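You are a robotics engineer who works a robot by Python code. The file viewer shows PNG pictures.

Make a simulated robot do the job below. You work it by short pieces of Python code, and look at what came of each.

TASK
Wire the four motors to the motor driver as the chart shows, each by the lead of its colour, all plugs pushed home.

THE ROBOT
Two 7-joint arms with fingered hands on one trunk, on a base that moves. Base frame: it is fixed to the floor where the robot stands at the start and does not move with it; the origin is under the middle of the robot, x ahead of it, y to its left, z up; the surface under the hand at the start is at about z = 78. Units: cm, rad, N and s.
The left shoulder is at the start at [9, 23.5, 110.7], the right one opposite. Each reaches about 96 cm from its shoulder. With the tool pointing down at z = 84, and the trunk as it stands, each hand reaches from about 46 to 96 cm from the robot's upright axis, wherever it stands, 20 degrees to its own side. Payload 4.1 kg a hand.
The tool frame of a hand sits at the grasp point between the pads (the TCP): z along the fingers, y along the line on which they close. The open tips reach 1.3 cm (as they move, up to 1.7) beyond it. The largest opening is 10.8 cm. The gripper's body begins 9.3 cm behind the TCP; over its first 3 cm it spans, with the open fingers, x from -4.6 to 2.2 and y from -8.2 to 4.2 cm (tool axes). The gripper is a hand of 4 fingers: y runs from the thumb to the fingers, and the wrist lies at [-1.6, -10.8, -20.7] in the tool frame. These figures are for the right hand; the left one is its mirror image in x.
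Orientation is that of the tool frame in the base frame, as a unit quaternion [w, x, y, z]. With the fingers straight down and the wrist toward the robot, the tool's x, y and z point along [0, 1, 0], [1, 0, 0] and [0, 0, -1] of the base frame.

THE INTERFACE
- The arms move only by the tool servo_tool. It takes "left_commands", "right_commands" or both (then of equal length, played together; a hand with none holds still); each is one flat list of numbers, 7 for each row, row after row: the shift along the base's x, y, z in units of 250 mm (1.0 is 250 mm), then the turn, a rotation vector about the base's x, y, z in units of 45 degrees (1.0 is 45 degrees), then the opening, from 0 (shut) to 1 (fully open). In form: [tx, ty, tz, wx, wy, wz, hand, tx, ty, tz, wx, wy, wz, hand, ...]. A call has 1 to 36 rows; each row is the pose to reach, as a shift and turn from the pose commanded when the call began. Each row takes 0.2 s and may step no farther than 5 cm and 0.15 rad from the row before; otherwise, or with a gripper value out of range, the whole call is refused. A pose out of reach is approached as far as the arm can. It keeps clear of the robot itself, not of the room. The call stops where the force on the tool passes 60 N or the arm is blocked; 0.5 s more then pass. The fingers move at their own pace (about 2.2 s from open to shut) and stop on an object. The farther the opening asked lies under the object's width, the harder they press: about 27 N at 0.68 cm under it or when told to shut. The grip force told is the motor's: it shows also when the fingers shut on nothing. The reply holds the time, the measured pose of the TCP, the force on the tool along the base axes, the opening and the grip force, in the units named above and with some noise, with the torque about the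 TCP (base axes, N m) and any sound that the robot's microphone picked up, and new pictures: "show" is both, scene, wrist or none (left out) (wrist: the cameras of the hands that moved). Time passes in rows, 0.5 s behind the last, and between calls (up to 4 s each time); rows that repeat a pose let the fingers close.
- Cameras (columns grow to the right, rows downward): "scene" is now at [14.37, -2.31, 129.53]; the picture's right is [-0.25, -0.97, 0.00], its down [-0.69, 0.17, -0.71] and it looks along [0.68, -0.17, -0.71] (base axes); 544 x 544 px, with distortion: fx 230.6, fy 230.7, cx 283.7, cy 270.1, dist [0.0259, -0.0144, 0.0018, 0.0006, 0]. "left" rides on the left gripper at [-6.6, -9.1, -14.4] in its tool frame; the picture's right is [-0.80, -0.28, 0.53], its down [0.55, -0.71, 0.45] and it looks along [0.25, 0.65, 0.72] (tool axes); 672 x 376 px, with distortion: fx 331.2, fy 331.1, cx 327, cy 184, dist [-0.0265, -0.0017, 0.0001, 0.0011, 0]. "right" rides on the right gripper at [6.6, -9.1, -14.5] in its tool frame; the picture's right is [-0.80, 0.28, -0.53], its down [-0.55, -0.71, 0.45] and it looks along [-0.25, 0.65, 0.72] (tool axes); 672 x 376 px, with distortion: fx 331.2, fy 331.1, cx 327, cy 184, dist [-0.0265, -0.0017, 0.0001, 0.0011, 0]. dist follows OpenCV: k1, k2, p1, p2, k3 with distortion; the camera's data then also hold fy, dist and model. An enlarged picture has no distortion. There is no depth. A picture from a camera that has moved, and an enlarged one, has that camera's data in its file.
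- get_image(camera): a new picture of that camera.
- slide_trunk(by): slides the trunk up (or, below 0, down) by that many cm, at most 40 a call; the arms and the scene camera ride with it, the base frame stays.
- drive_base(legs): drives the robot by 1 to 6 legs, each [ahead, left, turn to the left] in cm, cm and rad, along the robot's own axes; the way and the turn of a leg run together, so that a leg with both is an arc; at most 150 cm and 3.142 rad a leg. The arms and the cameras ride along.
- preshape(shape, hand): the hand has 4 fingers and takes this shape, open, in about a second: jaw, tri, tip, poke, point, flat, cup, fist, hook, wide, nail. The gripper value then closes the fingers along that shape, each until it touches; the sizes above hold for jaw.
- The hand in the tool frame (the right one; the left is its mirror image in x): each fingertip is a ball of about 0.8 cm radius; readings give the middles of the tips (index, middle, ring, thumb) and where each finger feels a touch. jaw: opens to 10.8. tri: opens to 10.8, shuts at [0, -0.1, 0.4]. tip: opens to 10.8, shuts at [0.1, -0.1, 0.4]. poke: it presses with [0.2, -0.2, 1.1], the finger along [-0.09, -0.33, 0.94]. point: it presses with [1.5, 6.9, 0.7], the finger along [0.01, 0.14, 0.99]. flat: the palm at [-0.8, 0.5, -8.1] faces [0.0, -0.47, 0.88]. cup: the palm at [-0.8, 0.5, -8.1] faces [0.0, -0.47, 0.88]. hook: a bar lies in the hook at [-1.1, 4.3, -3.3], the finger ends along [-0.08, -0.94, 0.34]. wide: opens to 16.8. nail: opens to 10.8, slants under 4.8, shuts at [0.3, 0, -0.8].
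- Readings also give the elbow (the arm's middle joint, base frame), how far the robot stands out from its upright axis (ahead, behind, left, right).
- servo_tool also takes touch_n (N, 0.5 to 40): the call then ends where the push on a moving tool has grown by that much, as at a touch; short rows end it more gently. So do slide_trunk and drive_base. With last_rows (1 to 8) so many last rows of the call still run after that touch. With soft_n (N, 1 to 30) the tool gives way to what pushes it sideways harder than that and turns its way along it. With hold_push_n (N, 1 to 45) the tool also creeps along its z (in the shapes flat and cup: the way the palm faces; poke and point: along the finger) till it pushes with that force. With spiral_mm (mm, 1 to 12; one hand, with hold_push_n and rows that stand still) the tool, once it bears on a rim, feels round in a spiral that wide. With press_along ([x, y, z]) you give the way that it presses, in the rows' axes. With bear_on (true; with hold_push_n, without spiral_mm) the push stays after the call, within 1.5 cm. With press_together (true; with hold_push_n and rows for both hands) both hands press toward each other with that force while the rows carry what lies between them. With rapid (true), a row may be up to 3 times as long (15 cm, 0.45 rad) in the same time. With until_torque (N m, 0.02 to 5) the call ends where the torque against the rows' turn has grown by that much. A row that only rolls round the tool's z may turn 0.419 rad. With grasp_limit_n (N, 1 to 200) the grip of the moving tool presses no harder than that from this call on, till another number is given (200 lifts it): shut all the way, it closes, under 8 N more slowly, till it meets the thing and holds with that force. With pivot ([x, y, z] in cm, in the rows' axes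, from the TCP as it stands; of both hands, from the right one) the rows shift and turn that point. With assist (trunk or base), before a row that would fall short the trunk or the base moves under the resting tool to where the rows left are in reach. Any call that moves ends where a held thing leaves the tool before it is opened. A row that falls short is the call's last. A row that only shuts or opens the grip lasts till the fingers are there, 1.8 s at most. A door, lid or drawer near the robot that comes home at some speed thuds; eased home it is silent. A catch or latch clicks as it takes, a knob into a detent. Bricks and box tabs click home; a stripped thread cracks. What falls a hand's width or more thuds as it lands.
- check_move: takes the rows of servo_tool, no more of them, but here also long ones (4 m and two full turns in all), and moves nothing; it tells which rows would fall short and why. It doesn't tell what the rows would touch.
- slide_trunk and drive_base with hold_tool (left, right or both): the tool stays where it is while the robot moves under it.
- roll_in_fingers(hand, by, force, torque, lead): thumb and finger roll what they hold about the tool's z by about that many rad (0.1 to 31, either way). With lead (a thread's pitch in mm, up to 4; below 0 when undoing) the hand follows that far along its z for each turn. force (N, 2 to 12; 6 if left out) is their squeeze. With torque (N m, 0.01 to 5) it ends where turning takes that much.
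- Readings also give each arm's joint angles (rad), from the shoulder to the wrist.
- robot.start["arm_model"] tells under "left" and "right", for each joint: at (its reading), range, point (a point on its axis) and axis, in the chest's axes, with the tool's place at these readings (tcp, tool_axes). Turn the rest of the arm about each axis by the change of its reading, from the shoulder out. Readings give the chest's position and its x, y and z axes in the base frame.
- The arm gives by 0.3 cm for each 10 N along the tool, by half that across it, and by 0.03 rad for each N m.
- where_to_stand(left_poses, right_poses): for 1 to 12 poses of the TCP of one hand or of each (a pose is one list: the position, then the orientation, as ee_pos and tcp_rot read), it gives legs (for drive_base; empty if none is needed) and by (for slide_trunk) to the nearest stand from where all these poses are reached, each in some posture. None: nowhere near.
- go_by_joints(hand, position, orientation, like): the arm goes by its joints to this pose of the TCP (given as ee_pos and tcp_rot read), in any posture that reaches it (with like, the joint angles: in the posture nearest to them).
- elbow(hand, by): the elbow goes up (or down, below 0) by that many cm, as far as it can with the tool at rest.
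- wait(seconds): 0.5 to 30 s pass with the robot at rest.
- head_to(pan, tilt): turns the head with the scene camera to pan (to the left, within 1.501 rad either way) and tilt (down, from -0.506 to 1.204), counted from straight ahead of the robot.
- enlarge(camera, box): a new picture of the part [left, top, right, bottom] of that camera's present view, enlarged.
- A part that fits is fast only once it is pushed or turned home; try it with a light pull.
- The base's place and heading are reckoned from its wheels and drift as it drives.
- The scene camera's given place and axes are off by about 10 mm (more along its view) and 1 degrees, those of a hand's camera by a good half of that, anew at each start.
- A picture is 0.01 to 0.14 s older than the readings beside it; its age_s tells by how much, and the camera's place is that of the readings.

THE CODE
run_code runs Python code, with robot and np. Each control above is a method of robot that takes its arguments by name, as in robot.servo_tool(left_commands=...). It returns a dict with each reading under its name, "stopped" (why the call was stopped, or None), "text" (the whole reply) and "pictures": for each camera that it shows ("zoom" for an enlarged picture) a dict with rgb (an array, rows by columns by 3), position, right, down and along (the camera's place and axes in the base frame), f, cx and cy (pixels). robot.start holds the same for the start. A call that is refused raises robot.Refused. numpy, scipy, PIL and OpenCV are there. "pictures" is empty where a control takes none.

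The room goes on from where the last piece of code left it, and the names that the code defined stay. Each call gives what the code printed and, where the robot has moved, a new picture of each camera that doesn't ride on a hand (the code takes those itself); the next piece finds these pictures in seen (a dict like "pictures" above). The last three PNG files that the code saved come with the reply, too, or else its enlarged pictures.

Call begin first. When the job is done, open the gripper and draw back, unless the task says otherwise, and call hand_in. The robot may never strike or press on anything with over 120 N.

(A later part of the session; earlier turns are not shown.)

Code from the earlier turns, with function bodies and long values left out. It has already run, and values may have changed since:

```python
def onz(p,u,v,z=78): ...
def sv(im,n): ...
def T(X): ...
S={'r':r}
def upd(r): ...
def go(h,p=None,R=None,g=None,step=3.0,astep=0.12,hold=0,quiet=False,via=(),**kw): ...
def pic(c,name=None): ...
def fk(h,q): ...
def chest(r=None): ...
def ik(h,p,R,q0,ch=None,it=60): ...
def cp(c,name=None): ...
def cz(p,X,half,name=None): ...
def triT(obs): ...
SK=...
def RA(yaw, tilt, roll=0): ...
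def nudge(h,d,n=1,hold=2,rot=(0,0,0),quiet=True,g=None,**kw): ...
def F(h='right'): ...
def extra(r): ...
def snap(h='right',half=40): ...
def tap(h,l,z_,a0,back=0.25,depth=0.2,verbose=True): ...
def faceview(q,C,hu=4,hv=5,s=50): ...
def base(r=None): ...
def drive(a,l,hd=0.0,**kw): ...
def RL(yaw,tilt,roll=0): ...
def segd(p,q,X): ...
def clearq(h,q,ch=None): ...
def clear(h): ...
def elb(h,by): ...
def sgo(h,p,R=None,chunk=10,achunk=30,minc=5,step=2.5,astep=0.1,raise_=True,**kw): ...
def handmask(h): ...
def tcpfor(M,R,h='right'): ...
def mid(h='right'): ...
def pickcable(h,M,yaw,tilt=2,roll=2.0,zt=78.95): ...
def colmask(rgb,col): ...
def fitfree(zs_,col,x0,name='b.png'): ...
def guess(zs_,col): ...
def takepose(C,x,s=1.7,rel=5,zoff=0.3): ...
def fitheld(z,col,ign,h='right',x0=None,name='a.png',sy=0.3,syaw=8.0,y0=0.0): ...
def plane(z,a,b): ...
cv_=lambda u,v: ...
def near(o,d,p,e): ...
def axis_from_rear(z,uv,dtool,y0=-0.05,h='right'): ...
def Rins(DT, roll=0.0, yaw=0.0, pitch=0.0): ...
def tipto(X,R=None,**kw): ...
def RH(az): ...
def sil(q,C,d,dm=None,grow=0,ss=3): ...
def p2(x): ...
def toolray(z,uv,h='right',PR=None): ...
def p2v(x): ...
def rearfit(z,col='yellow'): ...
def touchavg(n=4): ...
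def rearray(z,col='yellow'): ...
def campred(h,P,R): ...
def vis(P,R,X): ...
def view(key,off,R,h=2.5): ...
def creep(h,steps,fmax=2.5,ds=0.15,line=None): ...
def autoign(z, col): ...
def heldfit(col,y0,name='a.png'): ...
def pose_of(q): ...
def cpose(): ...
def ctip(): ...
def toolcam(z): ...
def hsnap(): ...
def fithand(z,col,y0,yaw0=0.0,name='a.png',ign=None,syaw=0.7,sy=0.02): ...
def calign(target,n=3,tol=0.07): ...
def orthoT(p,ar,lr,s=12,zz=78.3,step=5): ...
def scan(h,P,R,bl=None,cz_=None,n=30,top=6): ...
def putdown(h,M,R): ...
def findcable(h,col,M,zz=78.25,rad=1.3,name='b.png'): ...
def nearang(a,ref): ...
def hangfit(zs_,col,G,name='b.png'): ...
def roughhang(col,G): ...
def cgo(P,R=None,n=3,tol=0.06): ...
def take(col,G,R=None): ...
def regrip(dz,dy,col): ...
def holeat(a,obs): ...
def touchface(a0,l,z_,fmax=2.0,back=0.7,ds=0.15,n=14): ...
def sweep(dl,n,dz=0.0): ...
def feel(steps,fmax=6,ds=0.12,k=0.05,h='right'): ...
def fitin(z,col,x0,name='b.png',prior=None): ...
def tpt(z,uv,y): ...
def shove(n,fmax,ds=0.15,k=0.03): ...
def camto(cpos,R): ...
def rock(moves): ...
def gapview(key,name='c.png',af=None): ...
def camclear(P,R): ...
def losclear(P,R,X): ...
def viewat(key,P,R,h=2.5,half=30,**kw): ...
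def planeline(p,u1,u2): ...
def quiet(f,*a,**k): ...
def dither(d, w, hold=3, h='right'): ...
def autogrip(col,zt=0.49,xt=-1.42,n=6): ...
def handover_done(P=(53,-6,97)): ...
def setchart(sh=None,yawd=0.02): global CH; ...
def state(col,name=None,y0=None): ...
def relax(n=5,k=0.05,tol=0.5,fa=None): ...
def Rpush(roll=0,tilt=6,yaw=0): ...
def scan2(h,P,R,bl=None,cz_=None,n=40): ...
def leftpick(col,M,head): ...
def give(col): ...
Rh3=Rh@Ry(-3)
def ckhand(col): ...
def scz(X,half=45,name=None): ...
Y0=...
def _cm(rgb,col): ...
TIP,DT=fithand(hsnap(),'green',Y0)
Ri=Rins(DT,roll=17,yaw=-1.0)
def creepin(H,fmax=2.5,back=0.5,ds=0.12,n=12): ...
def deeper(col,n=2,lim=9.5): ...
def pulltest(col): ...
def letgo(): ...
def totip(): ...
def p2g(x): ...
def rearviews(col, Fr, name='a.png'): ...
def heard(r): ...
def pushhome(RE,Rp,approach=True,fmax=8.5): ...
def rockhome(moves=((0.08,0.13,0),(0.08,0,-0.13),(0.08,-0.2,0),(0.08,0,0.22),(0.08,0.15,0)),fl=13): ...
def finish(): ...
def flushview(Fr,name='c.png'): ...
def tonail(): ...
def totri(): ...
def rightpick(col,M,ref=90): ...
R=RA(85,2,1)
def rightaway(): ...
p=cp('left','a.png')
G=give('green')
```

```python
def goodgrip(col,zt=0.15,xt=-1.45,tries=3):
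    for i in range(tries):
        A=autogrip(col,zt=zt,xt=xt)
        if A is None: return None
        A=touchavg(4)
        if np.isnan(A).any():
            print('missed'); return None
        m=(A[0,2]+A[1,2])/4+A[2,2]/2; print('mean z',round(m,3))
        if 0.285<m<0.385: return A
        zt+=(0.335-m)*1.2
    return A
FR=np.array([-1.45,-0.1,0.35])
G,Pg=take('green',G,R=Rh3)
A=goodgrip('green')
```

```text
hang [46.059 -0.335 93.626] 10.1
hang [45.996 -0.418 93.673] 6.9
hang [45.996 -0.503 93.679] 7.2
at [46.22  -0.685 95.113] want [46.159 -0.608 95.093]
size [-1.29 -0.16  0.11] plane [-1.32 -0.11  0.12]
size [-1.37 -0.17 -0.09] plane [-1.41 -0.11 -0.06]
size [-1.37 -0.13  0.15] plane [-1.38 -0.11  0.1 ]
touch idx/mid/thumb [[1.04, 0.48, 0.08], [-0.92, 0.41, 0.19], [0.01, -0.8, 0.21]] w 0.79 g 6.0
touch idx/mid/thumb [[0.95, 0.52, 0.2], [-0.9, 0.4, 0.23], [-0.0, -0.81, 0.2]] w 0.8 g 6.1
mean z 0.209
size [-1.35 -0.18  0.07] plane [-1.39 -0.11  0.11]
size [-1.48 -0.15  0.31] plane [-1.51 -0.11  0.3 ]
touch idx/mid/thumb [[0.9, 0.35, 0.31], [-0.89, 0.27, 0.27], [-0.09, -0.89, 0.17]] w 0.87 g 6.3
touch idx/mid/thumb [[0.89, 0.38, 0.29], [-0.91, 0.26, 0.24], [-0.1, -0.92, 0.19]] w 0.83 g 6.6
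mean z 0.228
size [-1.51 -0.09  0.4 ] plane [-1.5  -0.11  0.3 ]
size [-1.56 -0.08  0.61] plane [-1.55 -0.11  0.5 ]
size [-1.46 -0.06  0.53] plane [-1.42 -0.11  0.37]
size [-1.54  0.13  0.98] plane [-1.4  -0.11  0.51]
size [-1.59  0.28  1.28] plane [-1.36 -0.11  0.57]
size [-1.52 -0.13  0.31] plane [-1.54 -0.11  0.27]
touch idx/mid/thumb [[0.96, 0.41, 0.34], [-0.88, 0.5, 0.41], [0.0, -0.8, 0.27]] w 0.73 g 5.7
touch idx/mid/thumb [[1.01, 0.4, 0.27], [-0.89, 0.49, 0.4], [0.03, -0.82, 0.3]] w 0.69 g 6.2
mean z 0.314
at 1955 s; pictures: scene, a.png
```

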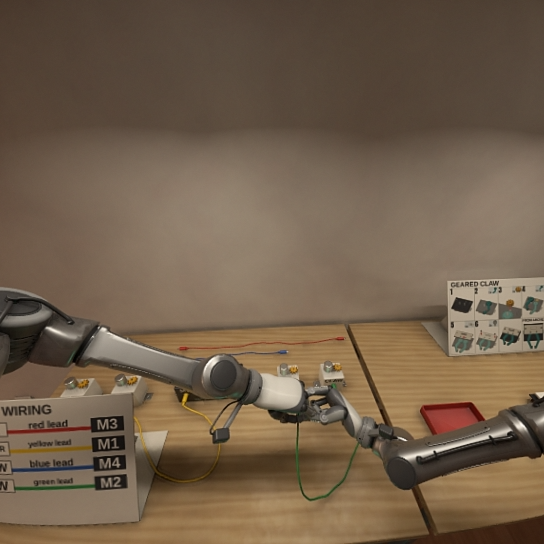

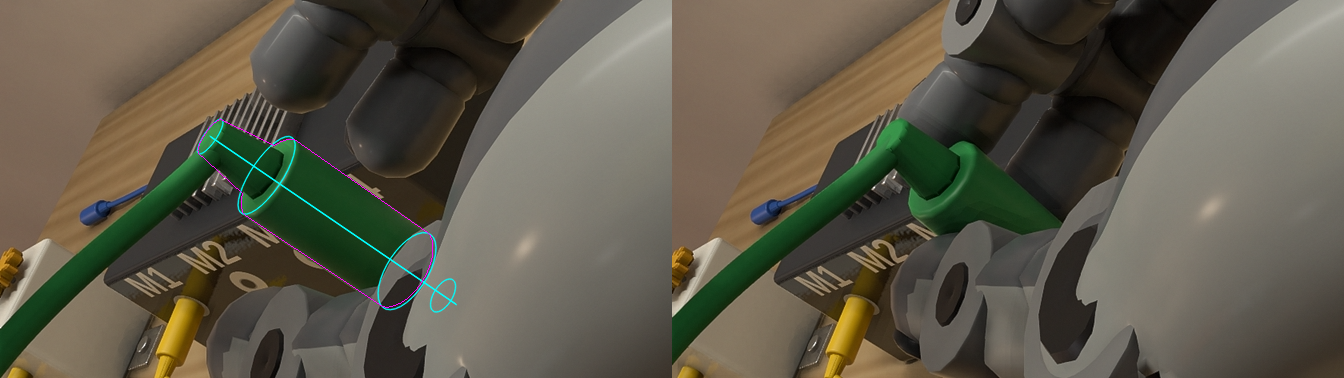

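```python
def gtest():
    go('right',g=0.0,hold=4,grasp_limit_n=10,quiet=True); A=touchavg(4)
    go('right',g=0.0,hold=3,grasp_limit_n=6,quiet=True); A=touchavg(2); return not np.isnan(A).any()
def refit(col):
    global Y0,TIP,DT
    A=touchavg(4); Y0=(A[0,1]+A[1,1])/4+A[2,1]/2; TIP,DT=fithand(hsnap(),col,Y0)
def sockviews(key,offs=None):
    obs=[];ims=[]
    for off,Rv in offs or (([-2,-9,9],RA(80,20,0)),([-3,5,11],RA(75,0,-15)),([-5.5,1.2,1.5],Ri)):
        o,im=view(key,np.array(off),Rv); obs.append(o); ims.append(im)
    sv(np.hstack(ims),'b.png'); X,e=triT(obs); print('tri',X,e); print('on z',[T(onz(*o,82.3)).round(2) for o in obs]); sv(obs[-1][0]['rgb'],'c.png'); return obs,X
assert gtest()
handover_done(P=(50,1,93))
r=drive(0,19,0.01)
refit('green'); Ri=Rins(DT,roll=10,yaw=-1.2)
SK['M2']=np.array([60.0,29.4,82.3])
obs,X=sockviews('M2')
```

```text
touch idx/mid/thumb [[0.88, 0.46, 0.34], [-0.9, 0.46, 0.4], [-0.03, -0.84, 0.29]] w 0.66 g 10.4
touch idx/mid/thumb [[0.94, 0.4, 0.28], [-0.9, 0.54, 0.42], [0.02, -0.83, 0.29]] w 0.69 g 5.8
left [ 52.19  42.33 126.01] [-50.1  -0.1  -0.4] elb [ 16.  65. 150.] q [ 2.01  1.71 -2.1   1.81 -0.8   0.83  2.39] {'upper': 46.0, 'fore': 34.6, 'cam': 35.9, 'hand': 25.2} []
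right [50.07  1.03 92.94] [89.9 -0.1 -0.1] elb [ 42. -32. 139.] q [ 1.56  0.8  -2.26  1.94  0.61  0.02  0.65] {'upper': 65.9, 'fore': 40.7, 'cam': 44.5, 'hand': 32.1} []
stopped: None t 1974.3
  left P [ 53.95  54.13 125.93] ypr [-50.1   0.   -0.2] F [ 0.3 -0.6  0.1] Tq [0.   0.   0.01] w 2.36 g 0.1 elb [ 17.  77. 150.]
  right P [51.95 12.61 93.03] ypr [89.9 -0.1  0. ] F [ 0.2 -0.6  0. ] Tq [ 0.   -0.01  0.02] w 0.7 g 5.7 elb [ 44. -20. 139.]
  >> right_touch: [[0.93, 0.37, 0.31], [-0.91, 0.37, 0.4], -, [0.0, -0.8, 0.31]]
base [-0.141 18.952  0.004]
touch idx/mid/thumb [[0.84, 0.36, 0.31], [-0.9, 0.52, 0.41], [0.01, -0.82, 0.29]] w 0.7 g 5.7
fit [ 1.529 -0.192  0.364 -0.031 12.866] err 3.1 tip [-2.368 -0.194  0.905]
right [55.5  21.15 91.64] [ 79.8   0.3 -20. ] elb [ 44. -19. 126.] q [ 1.22  0.68 -1.84  1.93  0.25 -0.62  0.75] {'upper': 52.1, 'fore': 19.4, 'cam': 22.3, 'hand': 13.1} []
  hole [60.    28.619 82.543]
right [54.86 35.43 94.06] [75.  14.7  0.2] elb [ 47.   2. 136.] q [ 1.65  0.22 -1.94  1.58  1.38 -0.54  0.53] {'upper': 39.4, 'fore': 8.1, 'cam': 6.9, 'hand': 3.5} []
  hole [60.    28.615 82.533]
right [52.06 30.74 83.97] [ 88.8 -10.  -13. ] elb [ 41. -14. 116.] q [ 1.01  0.47 -1.75  1.63  0.24 -0.31  0.6 ] {'upper': 45.2, 'fore': 13.3, 'cam': 16.3, 'hand': 7.4} []
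  hole [60.    28.527 82.383]
tri [60.055 28.607 82.411] [0.09 0.01 0.08]
on z [array([60.21, 28.79, 82.3 ]), array([60.11, 28.58, 82.3 ]), array([60.12, 28.59, 82.3 ])]
at 1982 s; pictures: scene, a.png, b.png, c.png
```

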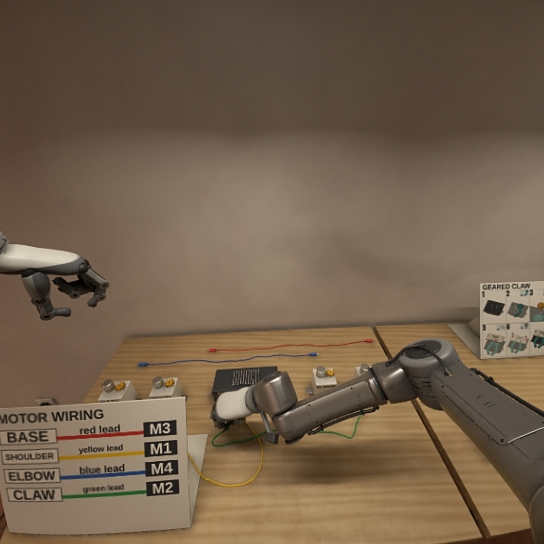

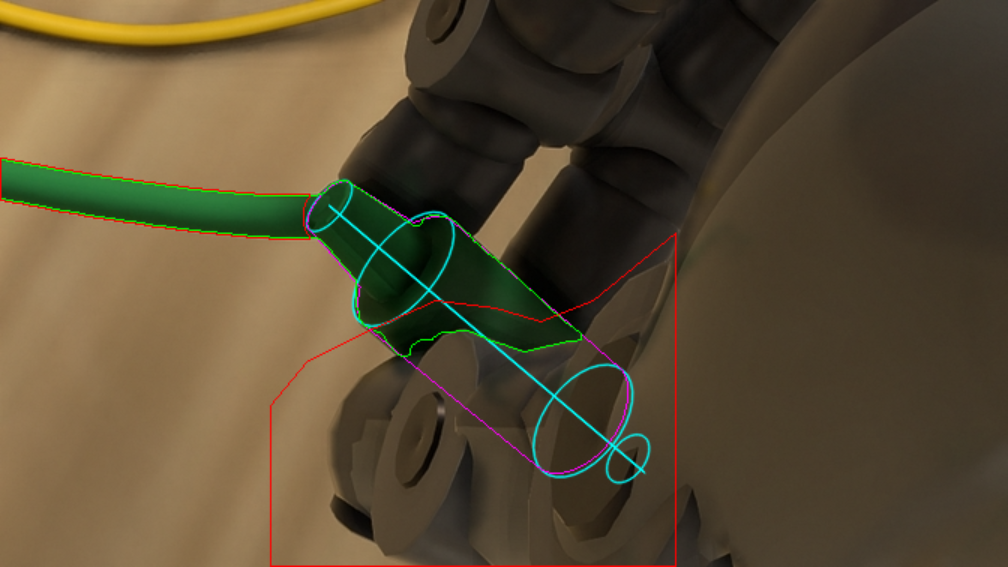

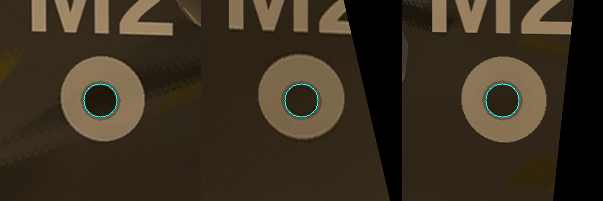

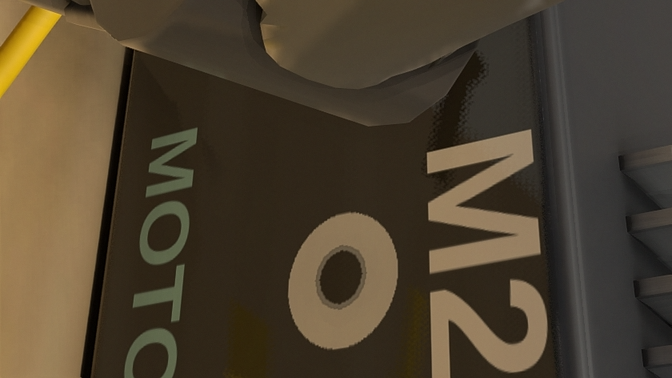

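```python
refit('green'); Ri=Rins(DT,roll=10,yaw=-1.2)
H=np.array([60.07,28.6,82.42]); SK['M2']=H.copy()
r=sgo('right',H+[-2,0,1.0]-Ri@TIP,Ri,step=1.0,touch_n=3)
go('right',g=0.0,hold=2,grasp_limit_n=10,quiet=True)
refit('green'); Ri=Rins(DT,roll=10,yaw=-1.2)
creepin(H); state('green',name='a.png')
```

```text
touch idx/mid/thumb [[0.91, 0.4, 0.31], [-0.89, 0.51, 0.43], [0.0, -0.79, 0.32]] w 0.38 g 5.9
fit [ 1.555 -0.165  0.473  0.177 12.979] err 3.9 tip [-2.392 -0.157  1.024]
right [55.67 28.88 83.79] [ 88.7  -9.6 -12.9] elb [ 42. -14. 118.] q [ 1.07  0.49 -1.79  1.56  0.31 -0.21  0.58] {'upper': 45.7, 'fore': 15.6, 'cam': 18.2, 'hand': 11.2} []
touch idx/mid/thumb [[0.89, 0.43, 0.28], [-0.91, 0.52, 0.37], [-0.01, -0.78, 0.26]] w 0.54 g 9.7
fit [ 1.551 -0.155  0.428  0.088 14.971] err 3.4 tip [-2.368 -0.151  1.061]
tip [59.779 28.58  82.492]
[59.73 28.7  82.43] [-0.   0.1  0. ] None []
[59.95 28.6  82.55] [ 0.1 -0.   0. ] None []
[59.77 28.76 82.38] [-0.1 -0.1  0.3] None []
[60.16 28.6  82.3 ] [-0.3 -0.5  0.4] None []
[60.1  28.47 82.37] [-1.8  0.3  0.5] None []
[60.24 28.54 82.44] [-3.  -0.5  0.5] None []
tip [60.22 28.63 82.4 ] yaw/pitch [ 1. -1.] tooltip [-2.33 -0.08  1.1 ] F [-3.  -0.5  0.5] g 10.0 [0.18, 0.39, None, 0.28] []
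at 1997 s; pictures: scene, a.png
```

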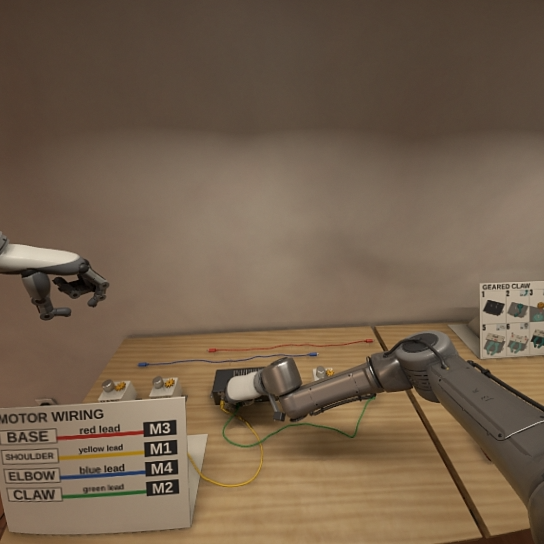

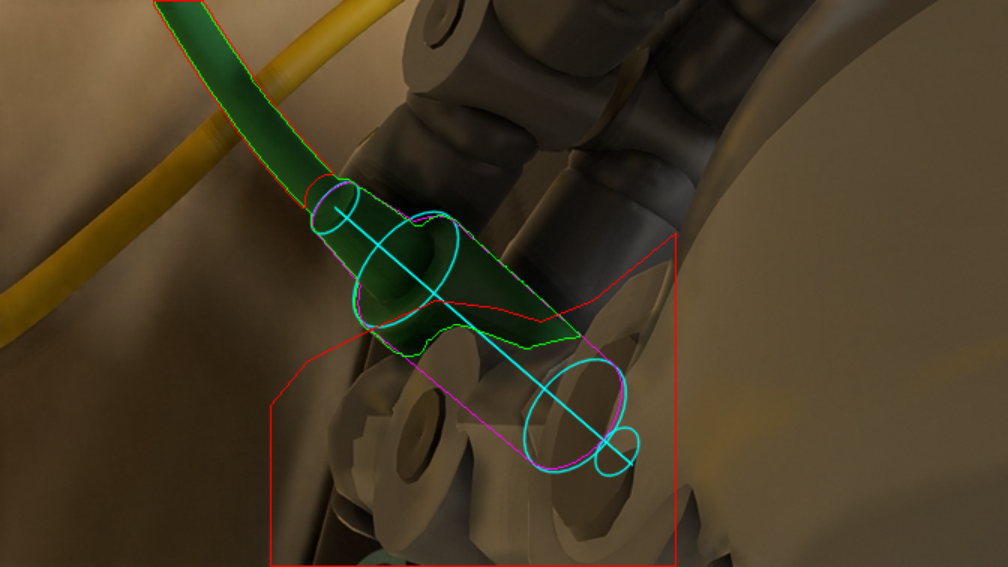

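```python
def pushin(col,AF,n=7,lim=8.0):
    for i in range(n):
        feel(1,fmax=12,ds=0.12,k=0.05); st=state(col,name='a.png')
        if st is None or -F()[0]>lim or S['r']['right_touch'][2]: break
        if -F()[0]>5.5 and st[0][0]<AF+0.15: print('not entering'); break
    return st
st=pushin('green',60.07)
```

```text
[60.24 28.52 82.27] [-3.4 -0.1  0.3] 0.7 9.8 [0.17, 0.35, None, 0.27] []
tip [60.21 28.62 82.21] yaw/pitch [ 1.3 -1.6] tooltip [-2.32 -0.07  1.13] F [-3.4 -0.1  0.3] g 9.8 [0.17, 0.35, None, 0.27] []
[60.25 28.53 82.27] [-4.1 -0.   0. ] 0.7 9.9 [0.32, 0.39, None, 0.25] []
tip [60.21 28.61 82.23] yaw/pitch [ 1.  -1.1] tooltip [-2.32 -0.08  1.1 ] F [-4.1 -0.   0. ] g 9.9 [0.32, 0.39, None, 0.25] []
[60.37 28.59 82.29] [-5.1 -0.1  0.2] 0.7 10.0 [0.19, 0.44, None, 0.36] []
tip [60.3  28.7  82.23] yaw/pitch [ 1.9 -2.1] tooltip [-2.28 -0.05  1.13] F [-5.1 -0.1  0.2] g 10.0 [0.19, 0.44, None, 0.36] []
[60.38 28.52 82.41] [-6.7  0.1  0. ] 0.7 10.0 [0.21, 0.43, None, 0.35] []
tip [60.32 28.54 82.43] yaw/pitch [-0.3 -0.1] tooltip [-2.31 -0.13  1.03] F [-6.7  0.1  0. ] g 10.0 [0.21, 0.43, None, 0.35] []
[60.43 28.53 82.4 ] [-7.8 -0.7  0.4] 0.7 10.2 [0.29, 0.43, None, 0.32] []
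tip [60.34 28.58 82.38] yaw/pitch [ 0.3 -0.9] tooltip [-2.28 -0.11  1.06] F [-7.8 -0.7  0.4] g 10.2 [0.29, 0.43, None, 0.32] []
[60.62 28.67 82.31] [-9.3  0.   0.2] 0.7 9.8 [0.3, 0.38, None, 0.27] []
tip [60.49 28.79 82.26] yaw/pitch [ 2.3 -2. ] tooltip [-2.22 -0.05  1.09] F [-9.3  0.   0.2] g 9.8 [0.3, 0.38, None, 0.27] []
at 2003 s; pictures: scene, a.png
```

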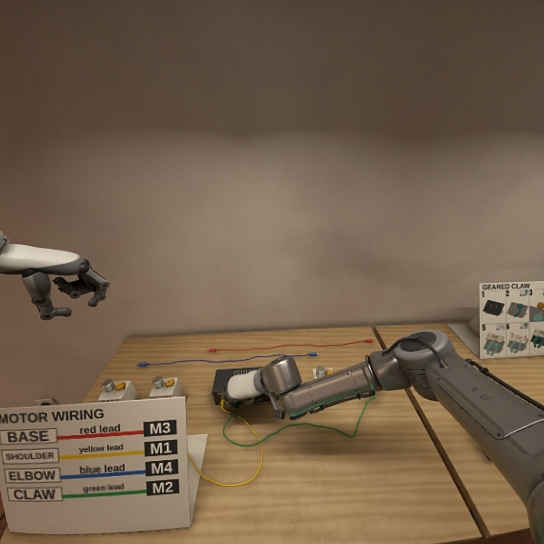

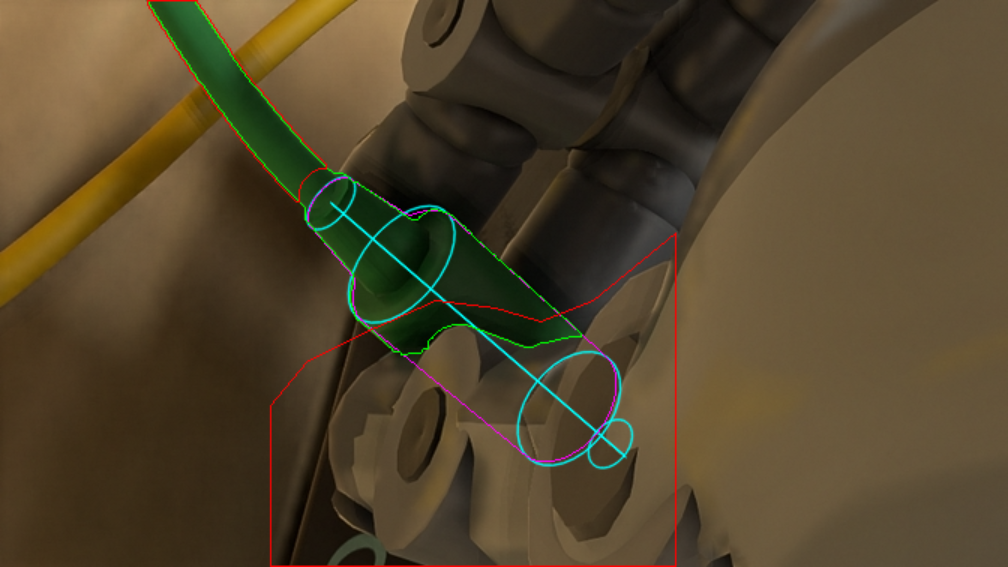

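```python
r=nudge('right',[0.06,-0.05,-0.06],hold=3); st=state('green')
deeper('green',n=1); st=pulltest('green')
```

```text
tip [60.49 28.78 82.27] yaw/pitch [ 2.2 -1.9] tooltip [-2.23 -0.05  1.09] F [-9.3  0.3  0.4] g 10.6 [0.15, 0.39, None, 0.31] []
[60.79 28.6  82.43] [-8.4  0.6  0.3] 0.7 9.6 [0.22, 0.35, None, 0.29] []
tip [60.66 28.69 82.44] yaw/pitch [ 1.7 -1.2] tooltip [-2.25 -0.07  1.03] F [-8.4  0.6  0.3] g 9.6 [0.22, 0.35, None, 0.29] []
[60.77 28.57 82.44] [-5.1  0.7 -0. ]
[60.83 28.48 82.33] [-2.6  1.8 -0. ]
[60.81 28.44 82.33] [0.2 2.2 0.1]
[60.79 28.37 82.34] [ 3.7  3.3 -0.2]
tip [60.73 28.54 82.33] yaw/pitch [ 3.5 -2.4] tooltip [-2.29  0.01  1.08] F [ 3.7  3.3 -0.2] g 9.9 [0.32, 0.42, None, 0.3] []
at 2008 s; pictures: scene, a.png
```

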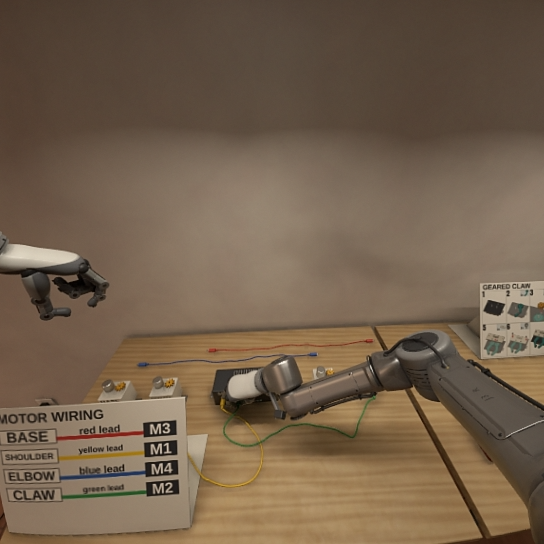

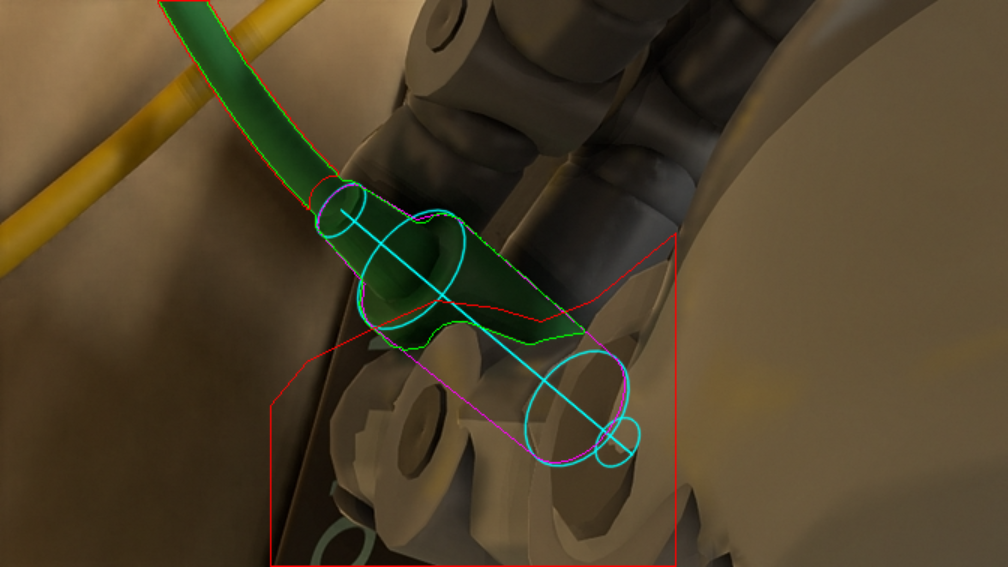

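```python
r=nudge('right',[0.12,0.12,0],hold=3); print(F().round(1))
letgo()
r=sgo('right',[55,22,97],RA(85,0,0),touch_n=4)
totip()
xF,RE=rearviews('green',[59.8,28.62,82.38])
```

```text
[1.1 0.6 0.1]
[0.9 0.1 0.2]
right [54.79 21.84 97.07] [84.9 -0.1  0.3] elb [ 46. -13. 141.] q [ 1.66  0.63 -2.17  1.88  0.79 -0.06  0.74] {'upper': 53.1, 'fore': 22.7, 'cam': 23.7, 'hand': 12.7} []
right [56.75 16.76 91.29] [75.1 -0.2  0.2] elb [ 45. -20. 133.] q [ 1.41  0.74 -2.04  1.83  0.68 -0.19  0.75] {'upper': 54.1, 'fore': 25.6, 'cam': 26.2, 'hand': 19.1} []
right [56.76 31.1  93.48] [75.1 15.1 -0.1] elb [ 43.  11. 145.] q [ 1.99  0.02 -2.53  1.6   1.37  0.11  0.92] {'upper': 40.3, 'fore': 11.0, 'cam': 9.5, 'hand': 6.9} []
front [59.875 28.432 82.496 -0.135 -0.805] 21.252531468981214
rear [56.216 28.441 82.547]
at 2039 s; pictures: scene, a.png
```

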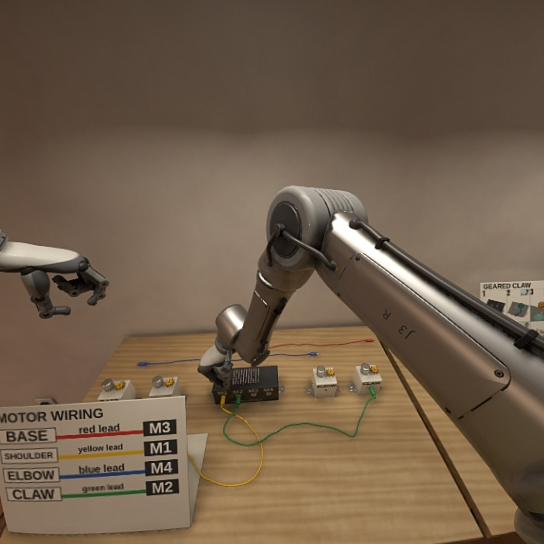

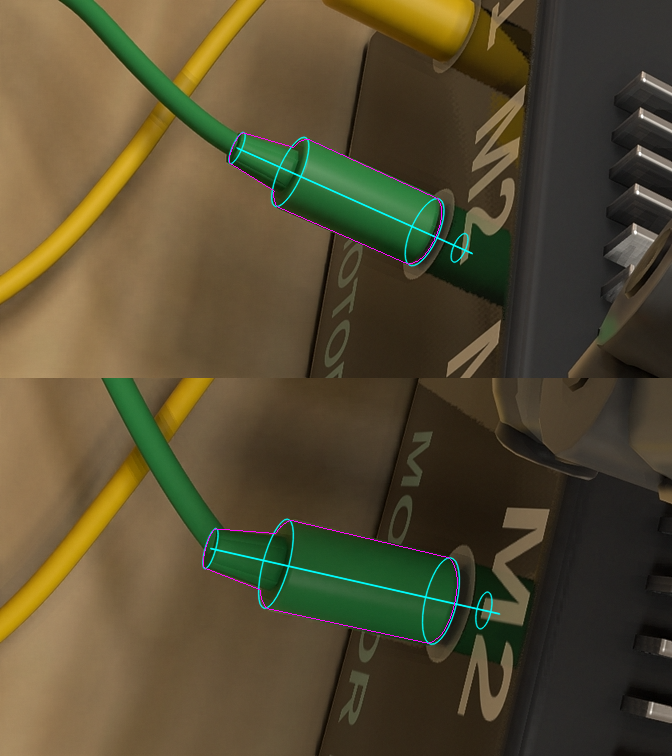

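```python
Rp=Rpush(10,6,-1.2)
ok=pushhome([RE[0],28.6,82.38],Rp)
if not ok and -F()[0]>5: ok=rockhome()
print(ok); sv(snap('right',60)['rgb'],'a.png')
```

```text
right [55.09 28.63 86.72] [ 88.4 -10.   -6. ] elb [ 45. -13. 123.] q [ 1.22  0.51 -1.89  1.62  0.5  -0.12  0.62] {'upper': 46.4, 'fore': 16.1, 'cam': 18.5, 'hand': 10.4} []
at [55.101 28.729 82.85 ] want [55.045 28.665 82.804]
[55.12 28.56 82.84] [-0.1 -0.2  0. ] []
[55.47 28.74 82.78] [-0.1 -0.1  0.1] []
[55.53 28.69 82.9 ] [-0.4  0.2 -0.3] []
[55.66 28.79 82.78] [-1.9  0.2  0.1] []
[55.71 28.77 82.77] [-3.2 -0.1  0.1] []
[55.78 28.83 82.83] [-6.4 -0.   0.4] []
[55.89 28.81 82.73] [-8.1 -0.2 -0.3] ['heard: snap']
True
at 2060 s; pictures: scene, a.png
```

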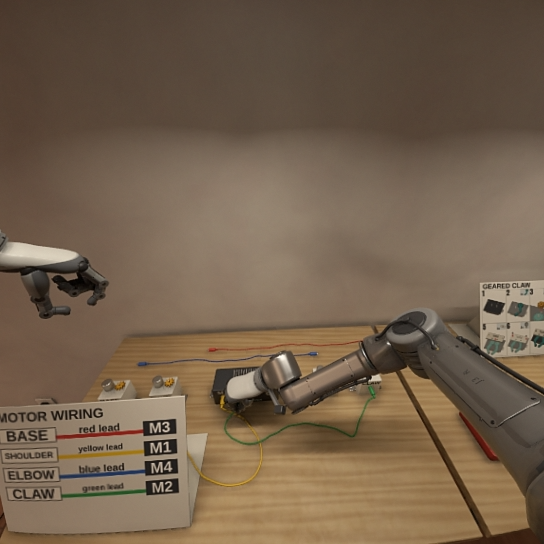

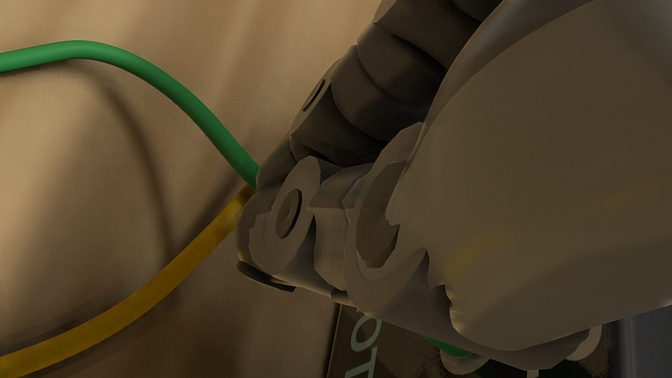

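```python
def flushview(Fr,name='c.png'):
    Fr=np.array(Fr,float); Rv=RA(90,0,-15); r=sgo('right',camto([Fr[0]-2.0,Fr[1]-8.4,109.5],Rv),Rv,hold=1,chunk=15,touch_n=5)
    return cz(cp('right'),Fr+[-1.2,0,0],31,name)
finish(); r=sgo('right',[56,26,95],Rp,touch_n=4); flushview([60.07,28.6,82.4])
r=sgo('right',[62,5,104],RA(60,0,0),chunk=20)
tonail()
r=drive(-1,6,0.01)
elb('right',-10)
r=sgo('right',[76,-13,96],RA(5,0,0),chunk=12,step=2.5,achunk=15,touch_n=5)
p=cp('right','a.png'); sv(orthoT(p,[68,90],[-28,4],s=21,step=2),'b.png')
```

```text
[56.08 28.77 82.86] [-8.   0.1 -0.2] 0.02 25.1 None []
[56.11 28.75 82.8 ] [-9.9 -0.2  0. ] 0.02 25.5 None []
[56.08 28.66 82.87] [-11.7  -0.5  -1.1] 0.02 25.1 None []
right [55.89 26.1  95.1 ] [ 89.  -10.3  -5.8] elb [ 46. -16. 132.] q [ 1.4   0.65 -1.93  1.8   0.57 -0.1   0.66] {'upper': 51.6, 'fore': 20.5, 'cam': 21.6, 'hand': 10.5} []
right [64.86 25.11 93.85] [90.  15.1 -0.2] elb [ 47.   3. 139.] q [ 1.77  0.19 -2.56  1.16  0.25  0.5   1.56] {'upper': 41.2, 'fore': 20.0, 'cam': 18.8, 'hand': 15.9} []
right [ 61.81   5.1  103.98] [60.1  0.1 -0.1] elb [ 40. -25. 147.] q [ 1.77  0.99 -2.34  1.83  0.07  0.07  1.62] {'upper': 59.2, 'fore': 40.4, 'cam': 38.1, 'hand': 32.3} []
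stopped: None t 2085.6
  left P [ 53.17  40.95 125.92] ypr [-50.2  -0.1  -0.1] F [-0.8 -0.8 -0.1] Tq [0. 0. 0.] w 2.36 g 0.0 elb [ 17.  64. 150.]
  right P [ 60.72  -7.9  104.14] ypr [60.1  0.1 -0.1] F [ 0.7 -0.4 -0.1] Tq [ 0.   -0.01  0.01] w 1.94 g 0.2 elb [ 40. -38. 147.]
base [-0.919  5.679  0.004]
elbow [ 38. -42. 138.] [ 1.4   1.08 -1.69  1.63 -1.2   0.5   2.69] {'upper': 69.5, 'fore': 52.0, 'cam': 50.3, 'hand': 43.9} []
right [ 72.15 -11.68  98.12] [19.2 -0.1  0.5] elb [ 44. -29. 145.] q [ 1.77  0.71 -2.57  1.42 -0.55 -0.08  3.03] {'upper': 66.4, 'fore': 50.3, 'cam': 46.1, 'hand': 51.3} ['right hand out of reach, approached as far as the arm can: row 1 (row 1: joint 3, 7 at its end (1 is at the shoulder); short by 1.5 cm and 0.087 rad)']
at 2096 s; pictures: scene, c.png, a.png, b.png
```

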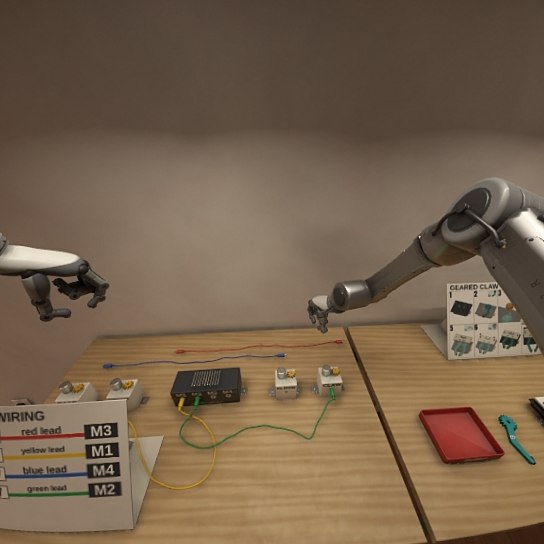

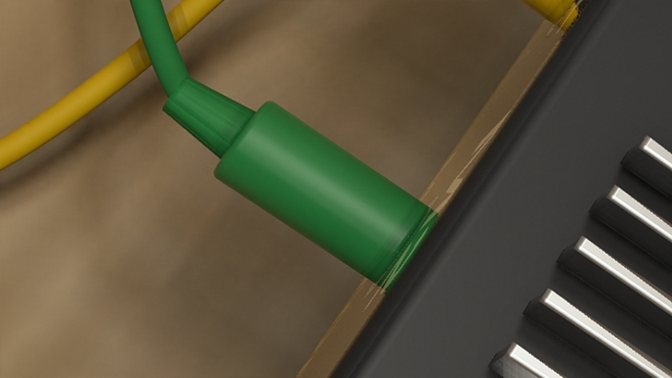

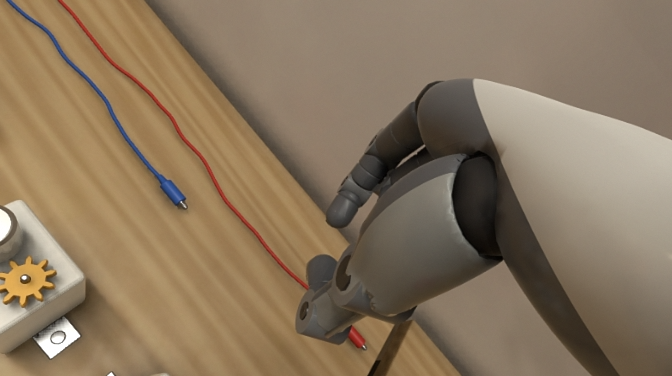

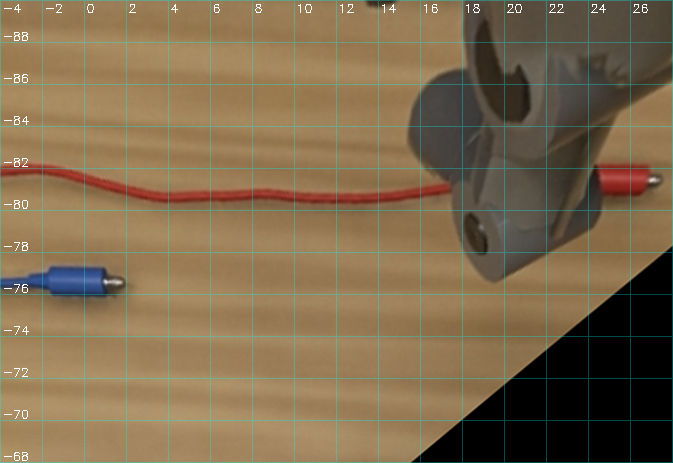

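```python
scan2('right',[80.8,-15.8,78.1],RA(3,2,1),n=20)
r=sgo('right',[81,-16,92],RA(3,0,0),chunk=12,step=2.0,achunk=15,touch_n=5)
p=cp('right','a.png')
c,ang=findcable('right','red',[80.8,-15.5])
```

```text
m 0.6 [ 0.98  0.38 -1.55  0.64  0.77 -0.43  1.02] elb [ 40. -24. 115.]
  m 0.29 [ 0.91  0.03  0.17  0.33 -0.12 -0.54  0.13] elb [ 39. -14. 113.]
  m 0.17 [ 0.92 -0.03  1.28  0.54  2.69  0.57  2.44] elb [ 38. -15. 111.]
  m 0.06 [ 1.08  0.02  1.93  0.1  -1.75 -0.35  0.04] elb [ 41. -15. 115.]
  m 0.0 [ 1.2   0.33 -2.57  0.62  0.73 -0.06  2.03] elb [ 43. -21. 120.]
right [ 81.22 -15.79  92.03] [3.2 0.1 0.3] elb [ 46. -26. 136.] q [ 1.58  0.56 -2.57  1.14  0.52 -0.12  2.24] {'upper': 61.9, 'fore': 52.6, 'cam': 49.7, 'hand': 55.6} []
cable at [ 80.89  -15.496] dir 98.1 width 0.38
at 2101 s; pictures: scene, a.png, b.png
```

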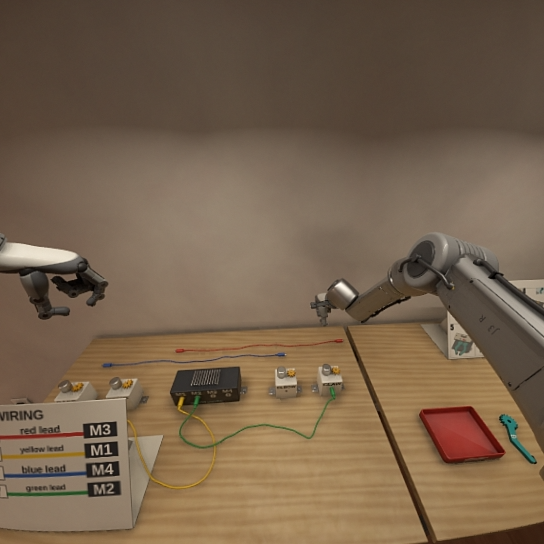

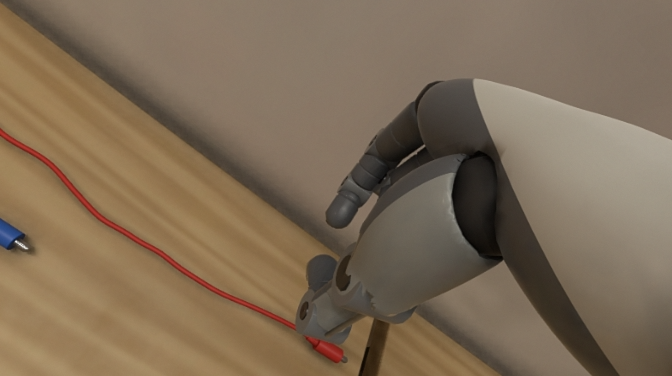

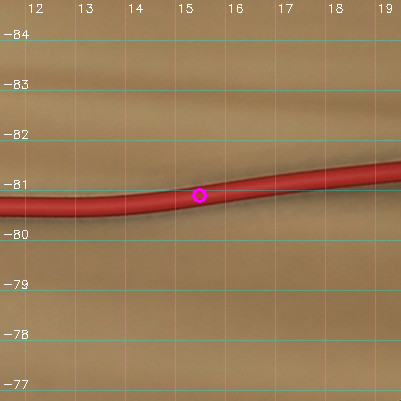

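```python
def wristlow(h,q,pts_):
    c,C=chest(); p,R,pts,ax=fk(h,q); W=C@pts[5]+c; a6=C@ax[5]; E=C@pts[3]+c
    out=[]
    for X in pts_:
        X=np.array(X,float); s=np.clip((X-W)@a6,-9.5,3.5); rad=np.linalg.norm((X-W)-((X-W)@a6)*a6); ds=abs((X-W)@a6-s)
        d1=np.hypot(max(rad-4.5,0),ds); d2=segd(W-6.5*a6,E-3*a6,X[None])-4
        out.append((round(d1,1),round(d2,1)))
    return W.round(1),a6.round(2),out
yaw=nearang(ang+90,0); q=ik('right',np.array([80.9,-15.5,78.1]),RA(yaw,2,1),S['r']['right_joint angles']); print(yaw,q)
print(wristlow('right',q,[[64,-13,88.8],[62.6,-14.5,88.8],[62.6,-16.5,87.4],[65.5,-18,86]]))
```

```text
8.05847177853218 [ 1.188  0.353 -2.529  0.574  0.523  0.025  2.126]
(array([ 70. , -18. ,  98.7]), array([0.59, 0.63, 0.5 ]), [(np.float64(6.8), 7.4), (np.float64(6.1), 6.6), (np.float64(5.5), 6.4), (np.float64(5.4), 6.2)])
at 2101 s; pictures: none, as the robot has not moved
```

```python
r=go('right',tcpfor([c[0],c[1],86],RA(yaw,2,1)),RA(yaw,2,1),step=1.0,touch_n=4,quiet=True)
c,ang=findcable('right','red',c,name=None)
pickcable('right',c,yaw,roll=1.0)
r=nudge('right',[-0.5,0,6],n=8,hold=1)
cp('right','a.png')
```

```text
cable at [ 80.74 -15.52] dir 98.3 width 0.41
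stopped: stopped in row 7 (right hand): the force on the tool changed by as much as was asked; the commanded pose now lies on the row's line, as far along as the tool got t 2110.1
  right P [ 80.95 -15.68  78.07] ypr [ 8.3 -0.9 -1.7] F [0.1 0.  0.2] Tq [ 0.02 -0.01  0.  ] w 1.91 g 0.1 elb [ 43. -24. 119.]
  >> right_touch: [[0.54, 1.51, 0.12], -, -, -]
  >> right joints allow a turn about the tool's z of: [0.698, -0.175]
  >> stopped in row 7 (right hand): the force on the tool changed by as much as was asked; the commanded pose now lies on the row's line, as far along as the tool got
[ 80.908 -15.513  78.865] [[ 82.569 -15.253  78.801]
 [ 79.133 -15.743  78.826]] {'upper': 55.9, 'fore': 51.4, 'cam': 50.6, 'hand': 55.3}
stopped: None t 2112.6
  right P [ 80.78 -15.63  78.26] ypr [ 8.3 -0.8 -1.8] F [ 0.5 -0.1  2. ] Tq [ 0.01 -0.02 -0.02] w 0.0 g 5.1 elb [ 42. -25. 119.]
  >> left_mean force: [-0.02, -0.01, -0.01]
  >> right_mean force: [0.24, -0.15, 3.37]
  >> right_touch: [[0.68, 0.35, 0.26], -, -, -]
  >> right joints allow a turn about the tool's z of: [0.698, -0.175]
[ 80.74  -15.458  79.055] [[0.23, 0.56, -0.63], [-0.94, -0.33, -6.11], [-2.72, -0.59, -6.89], [0.25, -0.66, -0.76]]
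at 2115 s; pictures: scene, a.png
```

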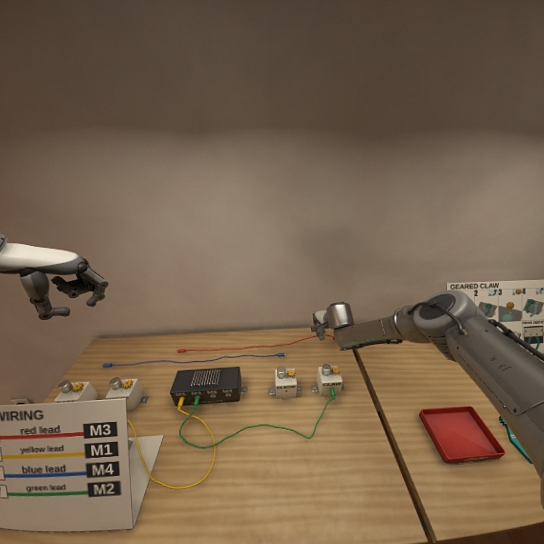

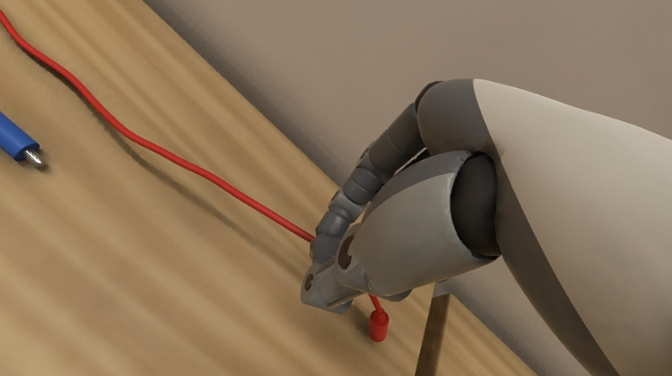

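```python
R=RA(10,2,1)
r=sgo('right',[80,-9,104],R,step=1.5,chunk=22,touch_n=4)
r=sgo('right',[80,1,124],R,step=1.5,chunk=25)
i1=cp('left')['rgb']
r=sgo('right',[78,3,145],R,step=1.2,chunk=25)
upd(robot.wait(seconds=1.5))
i2=cp('left')['rgb']; sv(np.vstack([i1,i2]),'a.png')
```

```text
right [ 79.93  -8.91 104.15] [ 9.7 -0.7 -2.3] elb [ 44. -29. 142.] q [ 1.68  0.72 -2.13  1.46  1.   -0.51  1.46] {'upper': 65.9, 'fore': 49.4, 'cam': 45.6, 'hand': 52.0} []
right [ 80.22   0.81 124.02] [10.2 -0.9 -1.8] elb [ 42. -22. 154.] q [ 2.01  0.65 -2.02  1.44  1.53 -0.72  1.13] {'upper': 66.5, 'fore': 52.4, 'cam': 48.6, 'hand': 51.8} []
right [ 77.91   3.03 144.83] [10.2 -1.4 -1.9] elb [ 39. -20. 161.] q [ 2.21  0.63 -1.81  1.16  1.85 -1.08  0.78] {'upper': 67.6, 'fore': 66.0, 'cam': 62.9, 'hand': 62.2} []
at 2134 s; pictures: scene, a.png
```

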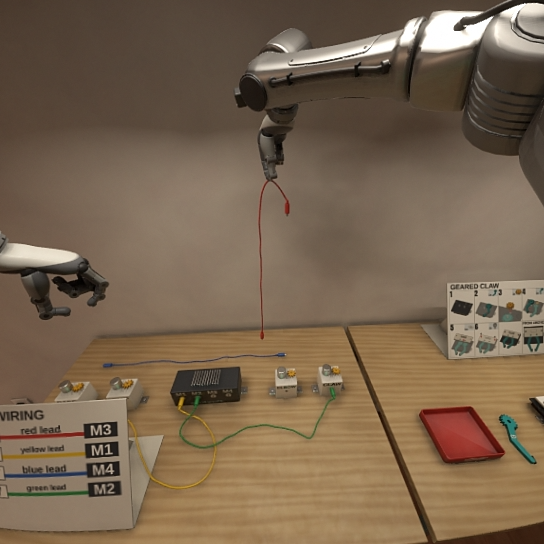

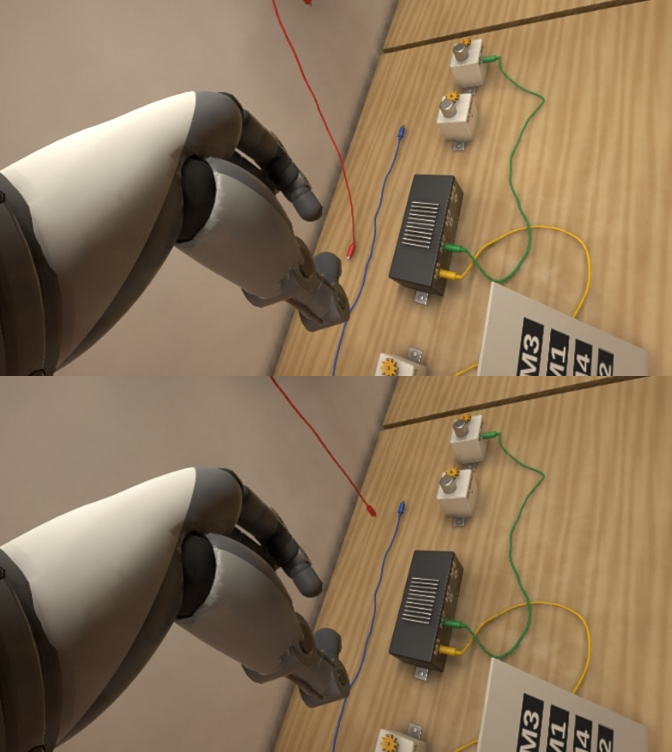

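```python
r=sgo('right',[76,5,148],R,step=1.0)
r=sgo('right',[53,5,148],RA(20,2,1),step=1.0,chunk=25)
r=sgo('right',[50,-22,148],RA(50,2,1),step=1.0,chunk=28)
upd(robot.wait(seconds=2))
p=cp('left','a.png'); q=pic('scene')
m,_=_cm(p['rgb'],'red'); print(m.sum())
```

```text
right [ 75.98   4.83 148.29] [ 9.7 -0.9 -2. ] elb [ 37. -18. 162.] q [ 2.26  0.6  -1.8   1.12  1.9  -1.14  0.78] {'upper': 67.7, 'fore': 67.4, 'cam': 64.6, 'hand': 62.9} []
right [ 53.02   5.07 147.81] [20.1 -0.7 -2.2] elb [ 25. -30. 169.] q [ 2.56  0.98 -1.8   2.    1.9  -1.04  1.13] {'upper': 73.1, 'fore': 66.4, 'cam': 63.4, 'hand': 56.7} []
right [ 49.96 -21.9  148.02] [49.8 -1.4 -2. ] elb [ 16. -49. 156.] q [ 2.37  1.64 -1.66  1.99  2.26 -1.21 -0.  ] {'upper': 76.4, 'fore': 86.3, 'cam': 84.1, 'hand': 74.6} []
71
at 2152 s; pictures: scene, a.png
```

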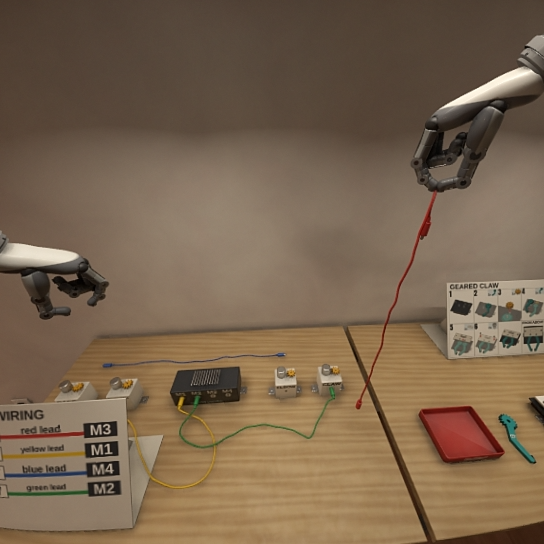

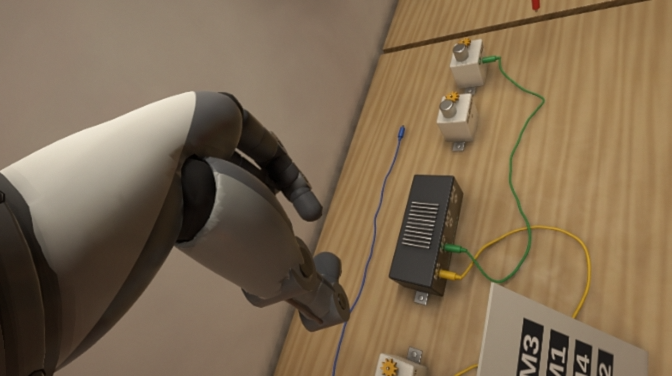

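```python
r=sgo('right',[51,-21.5,138],RA(50,2,1),step=1.0,chunk=28)
r=sgo('right',[44,-21,128],RA(55,2,1),step=1.2,chunk=28)
r=sgo('right',[39,-15,114],RA(70,2,1),step=1.2,chunk=28)
i1=pic('scene')['rgb']; sv(i1,'b.png')
r=sgo('right',[38,-4,100],RA(85,2,1),step=1.2,chunk=28)
cp('left','a.png')
```

```text
right [ 51.07 -21.65 137.94] [50.5 -0.6 -1.9] elb [ 16. -51. 154.] q [ 2.23  1.68 -1.75  2.18  2.11 -1.    0.01] {'upper': 76.4, 'fore': 79.5, 'cam': 77.2, 'hand': 68.3} []
right [ 44.01 -20.95 128.02] [54.7 -1.2 -1.7] elb [ 12. -53. 150.] q [ 2.09  1.86 -1.79  2.51  1.93 -0.82  0.05] {'upper': 77.0, 'fore': 74.1, 'cam': 72.9, 'hand': 62.5} []
right [ 43.38 -20.1  126.14] [56.9 -1.1 -1.6] elb [ 12. -52. 152.] q [ 2.71  1.78 -2.53  2.52  1.9  -0.69 -0.01] {'upper': 77.5, 'fore': 72.6, 'cam': 71.8, 'hand': 60.8} ['right hand out of reach, approached as far as the arm can: row 3 (row 3: joint 3, 4 at its end (1 is at the shoulder); short by 1.3 cm and 0.017 rad)']
right [ 43.58 -19.72 125.38] [57.9 -1.1 -1.3] elb [ 12. -52. 153.] q [ 2.68  1.76 -2.53  2.52  1.9  -0.66 -0.02] {'upper': 77.4, 'fore': 72.0, 'cam': 71.3, 'hand': 60.2} ['right hand out of reach, approached as far as the arm can: row 1 (row 1: joint 3, 4 at its end (1 is at the shoulder); short by 0.8 cm and 0.017 rad)']
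at 2162 s; pictures: scene, b.png, a.png
```

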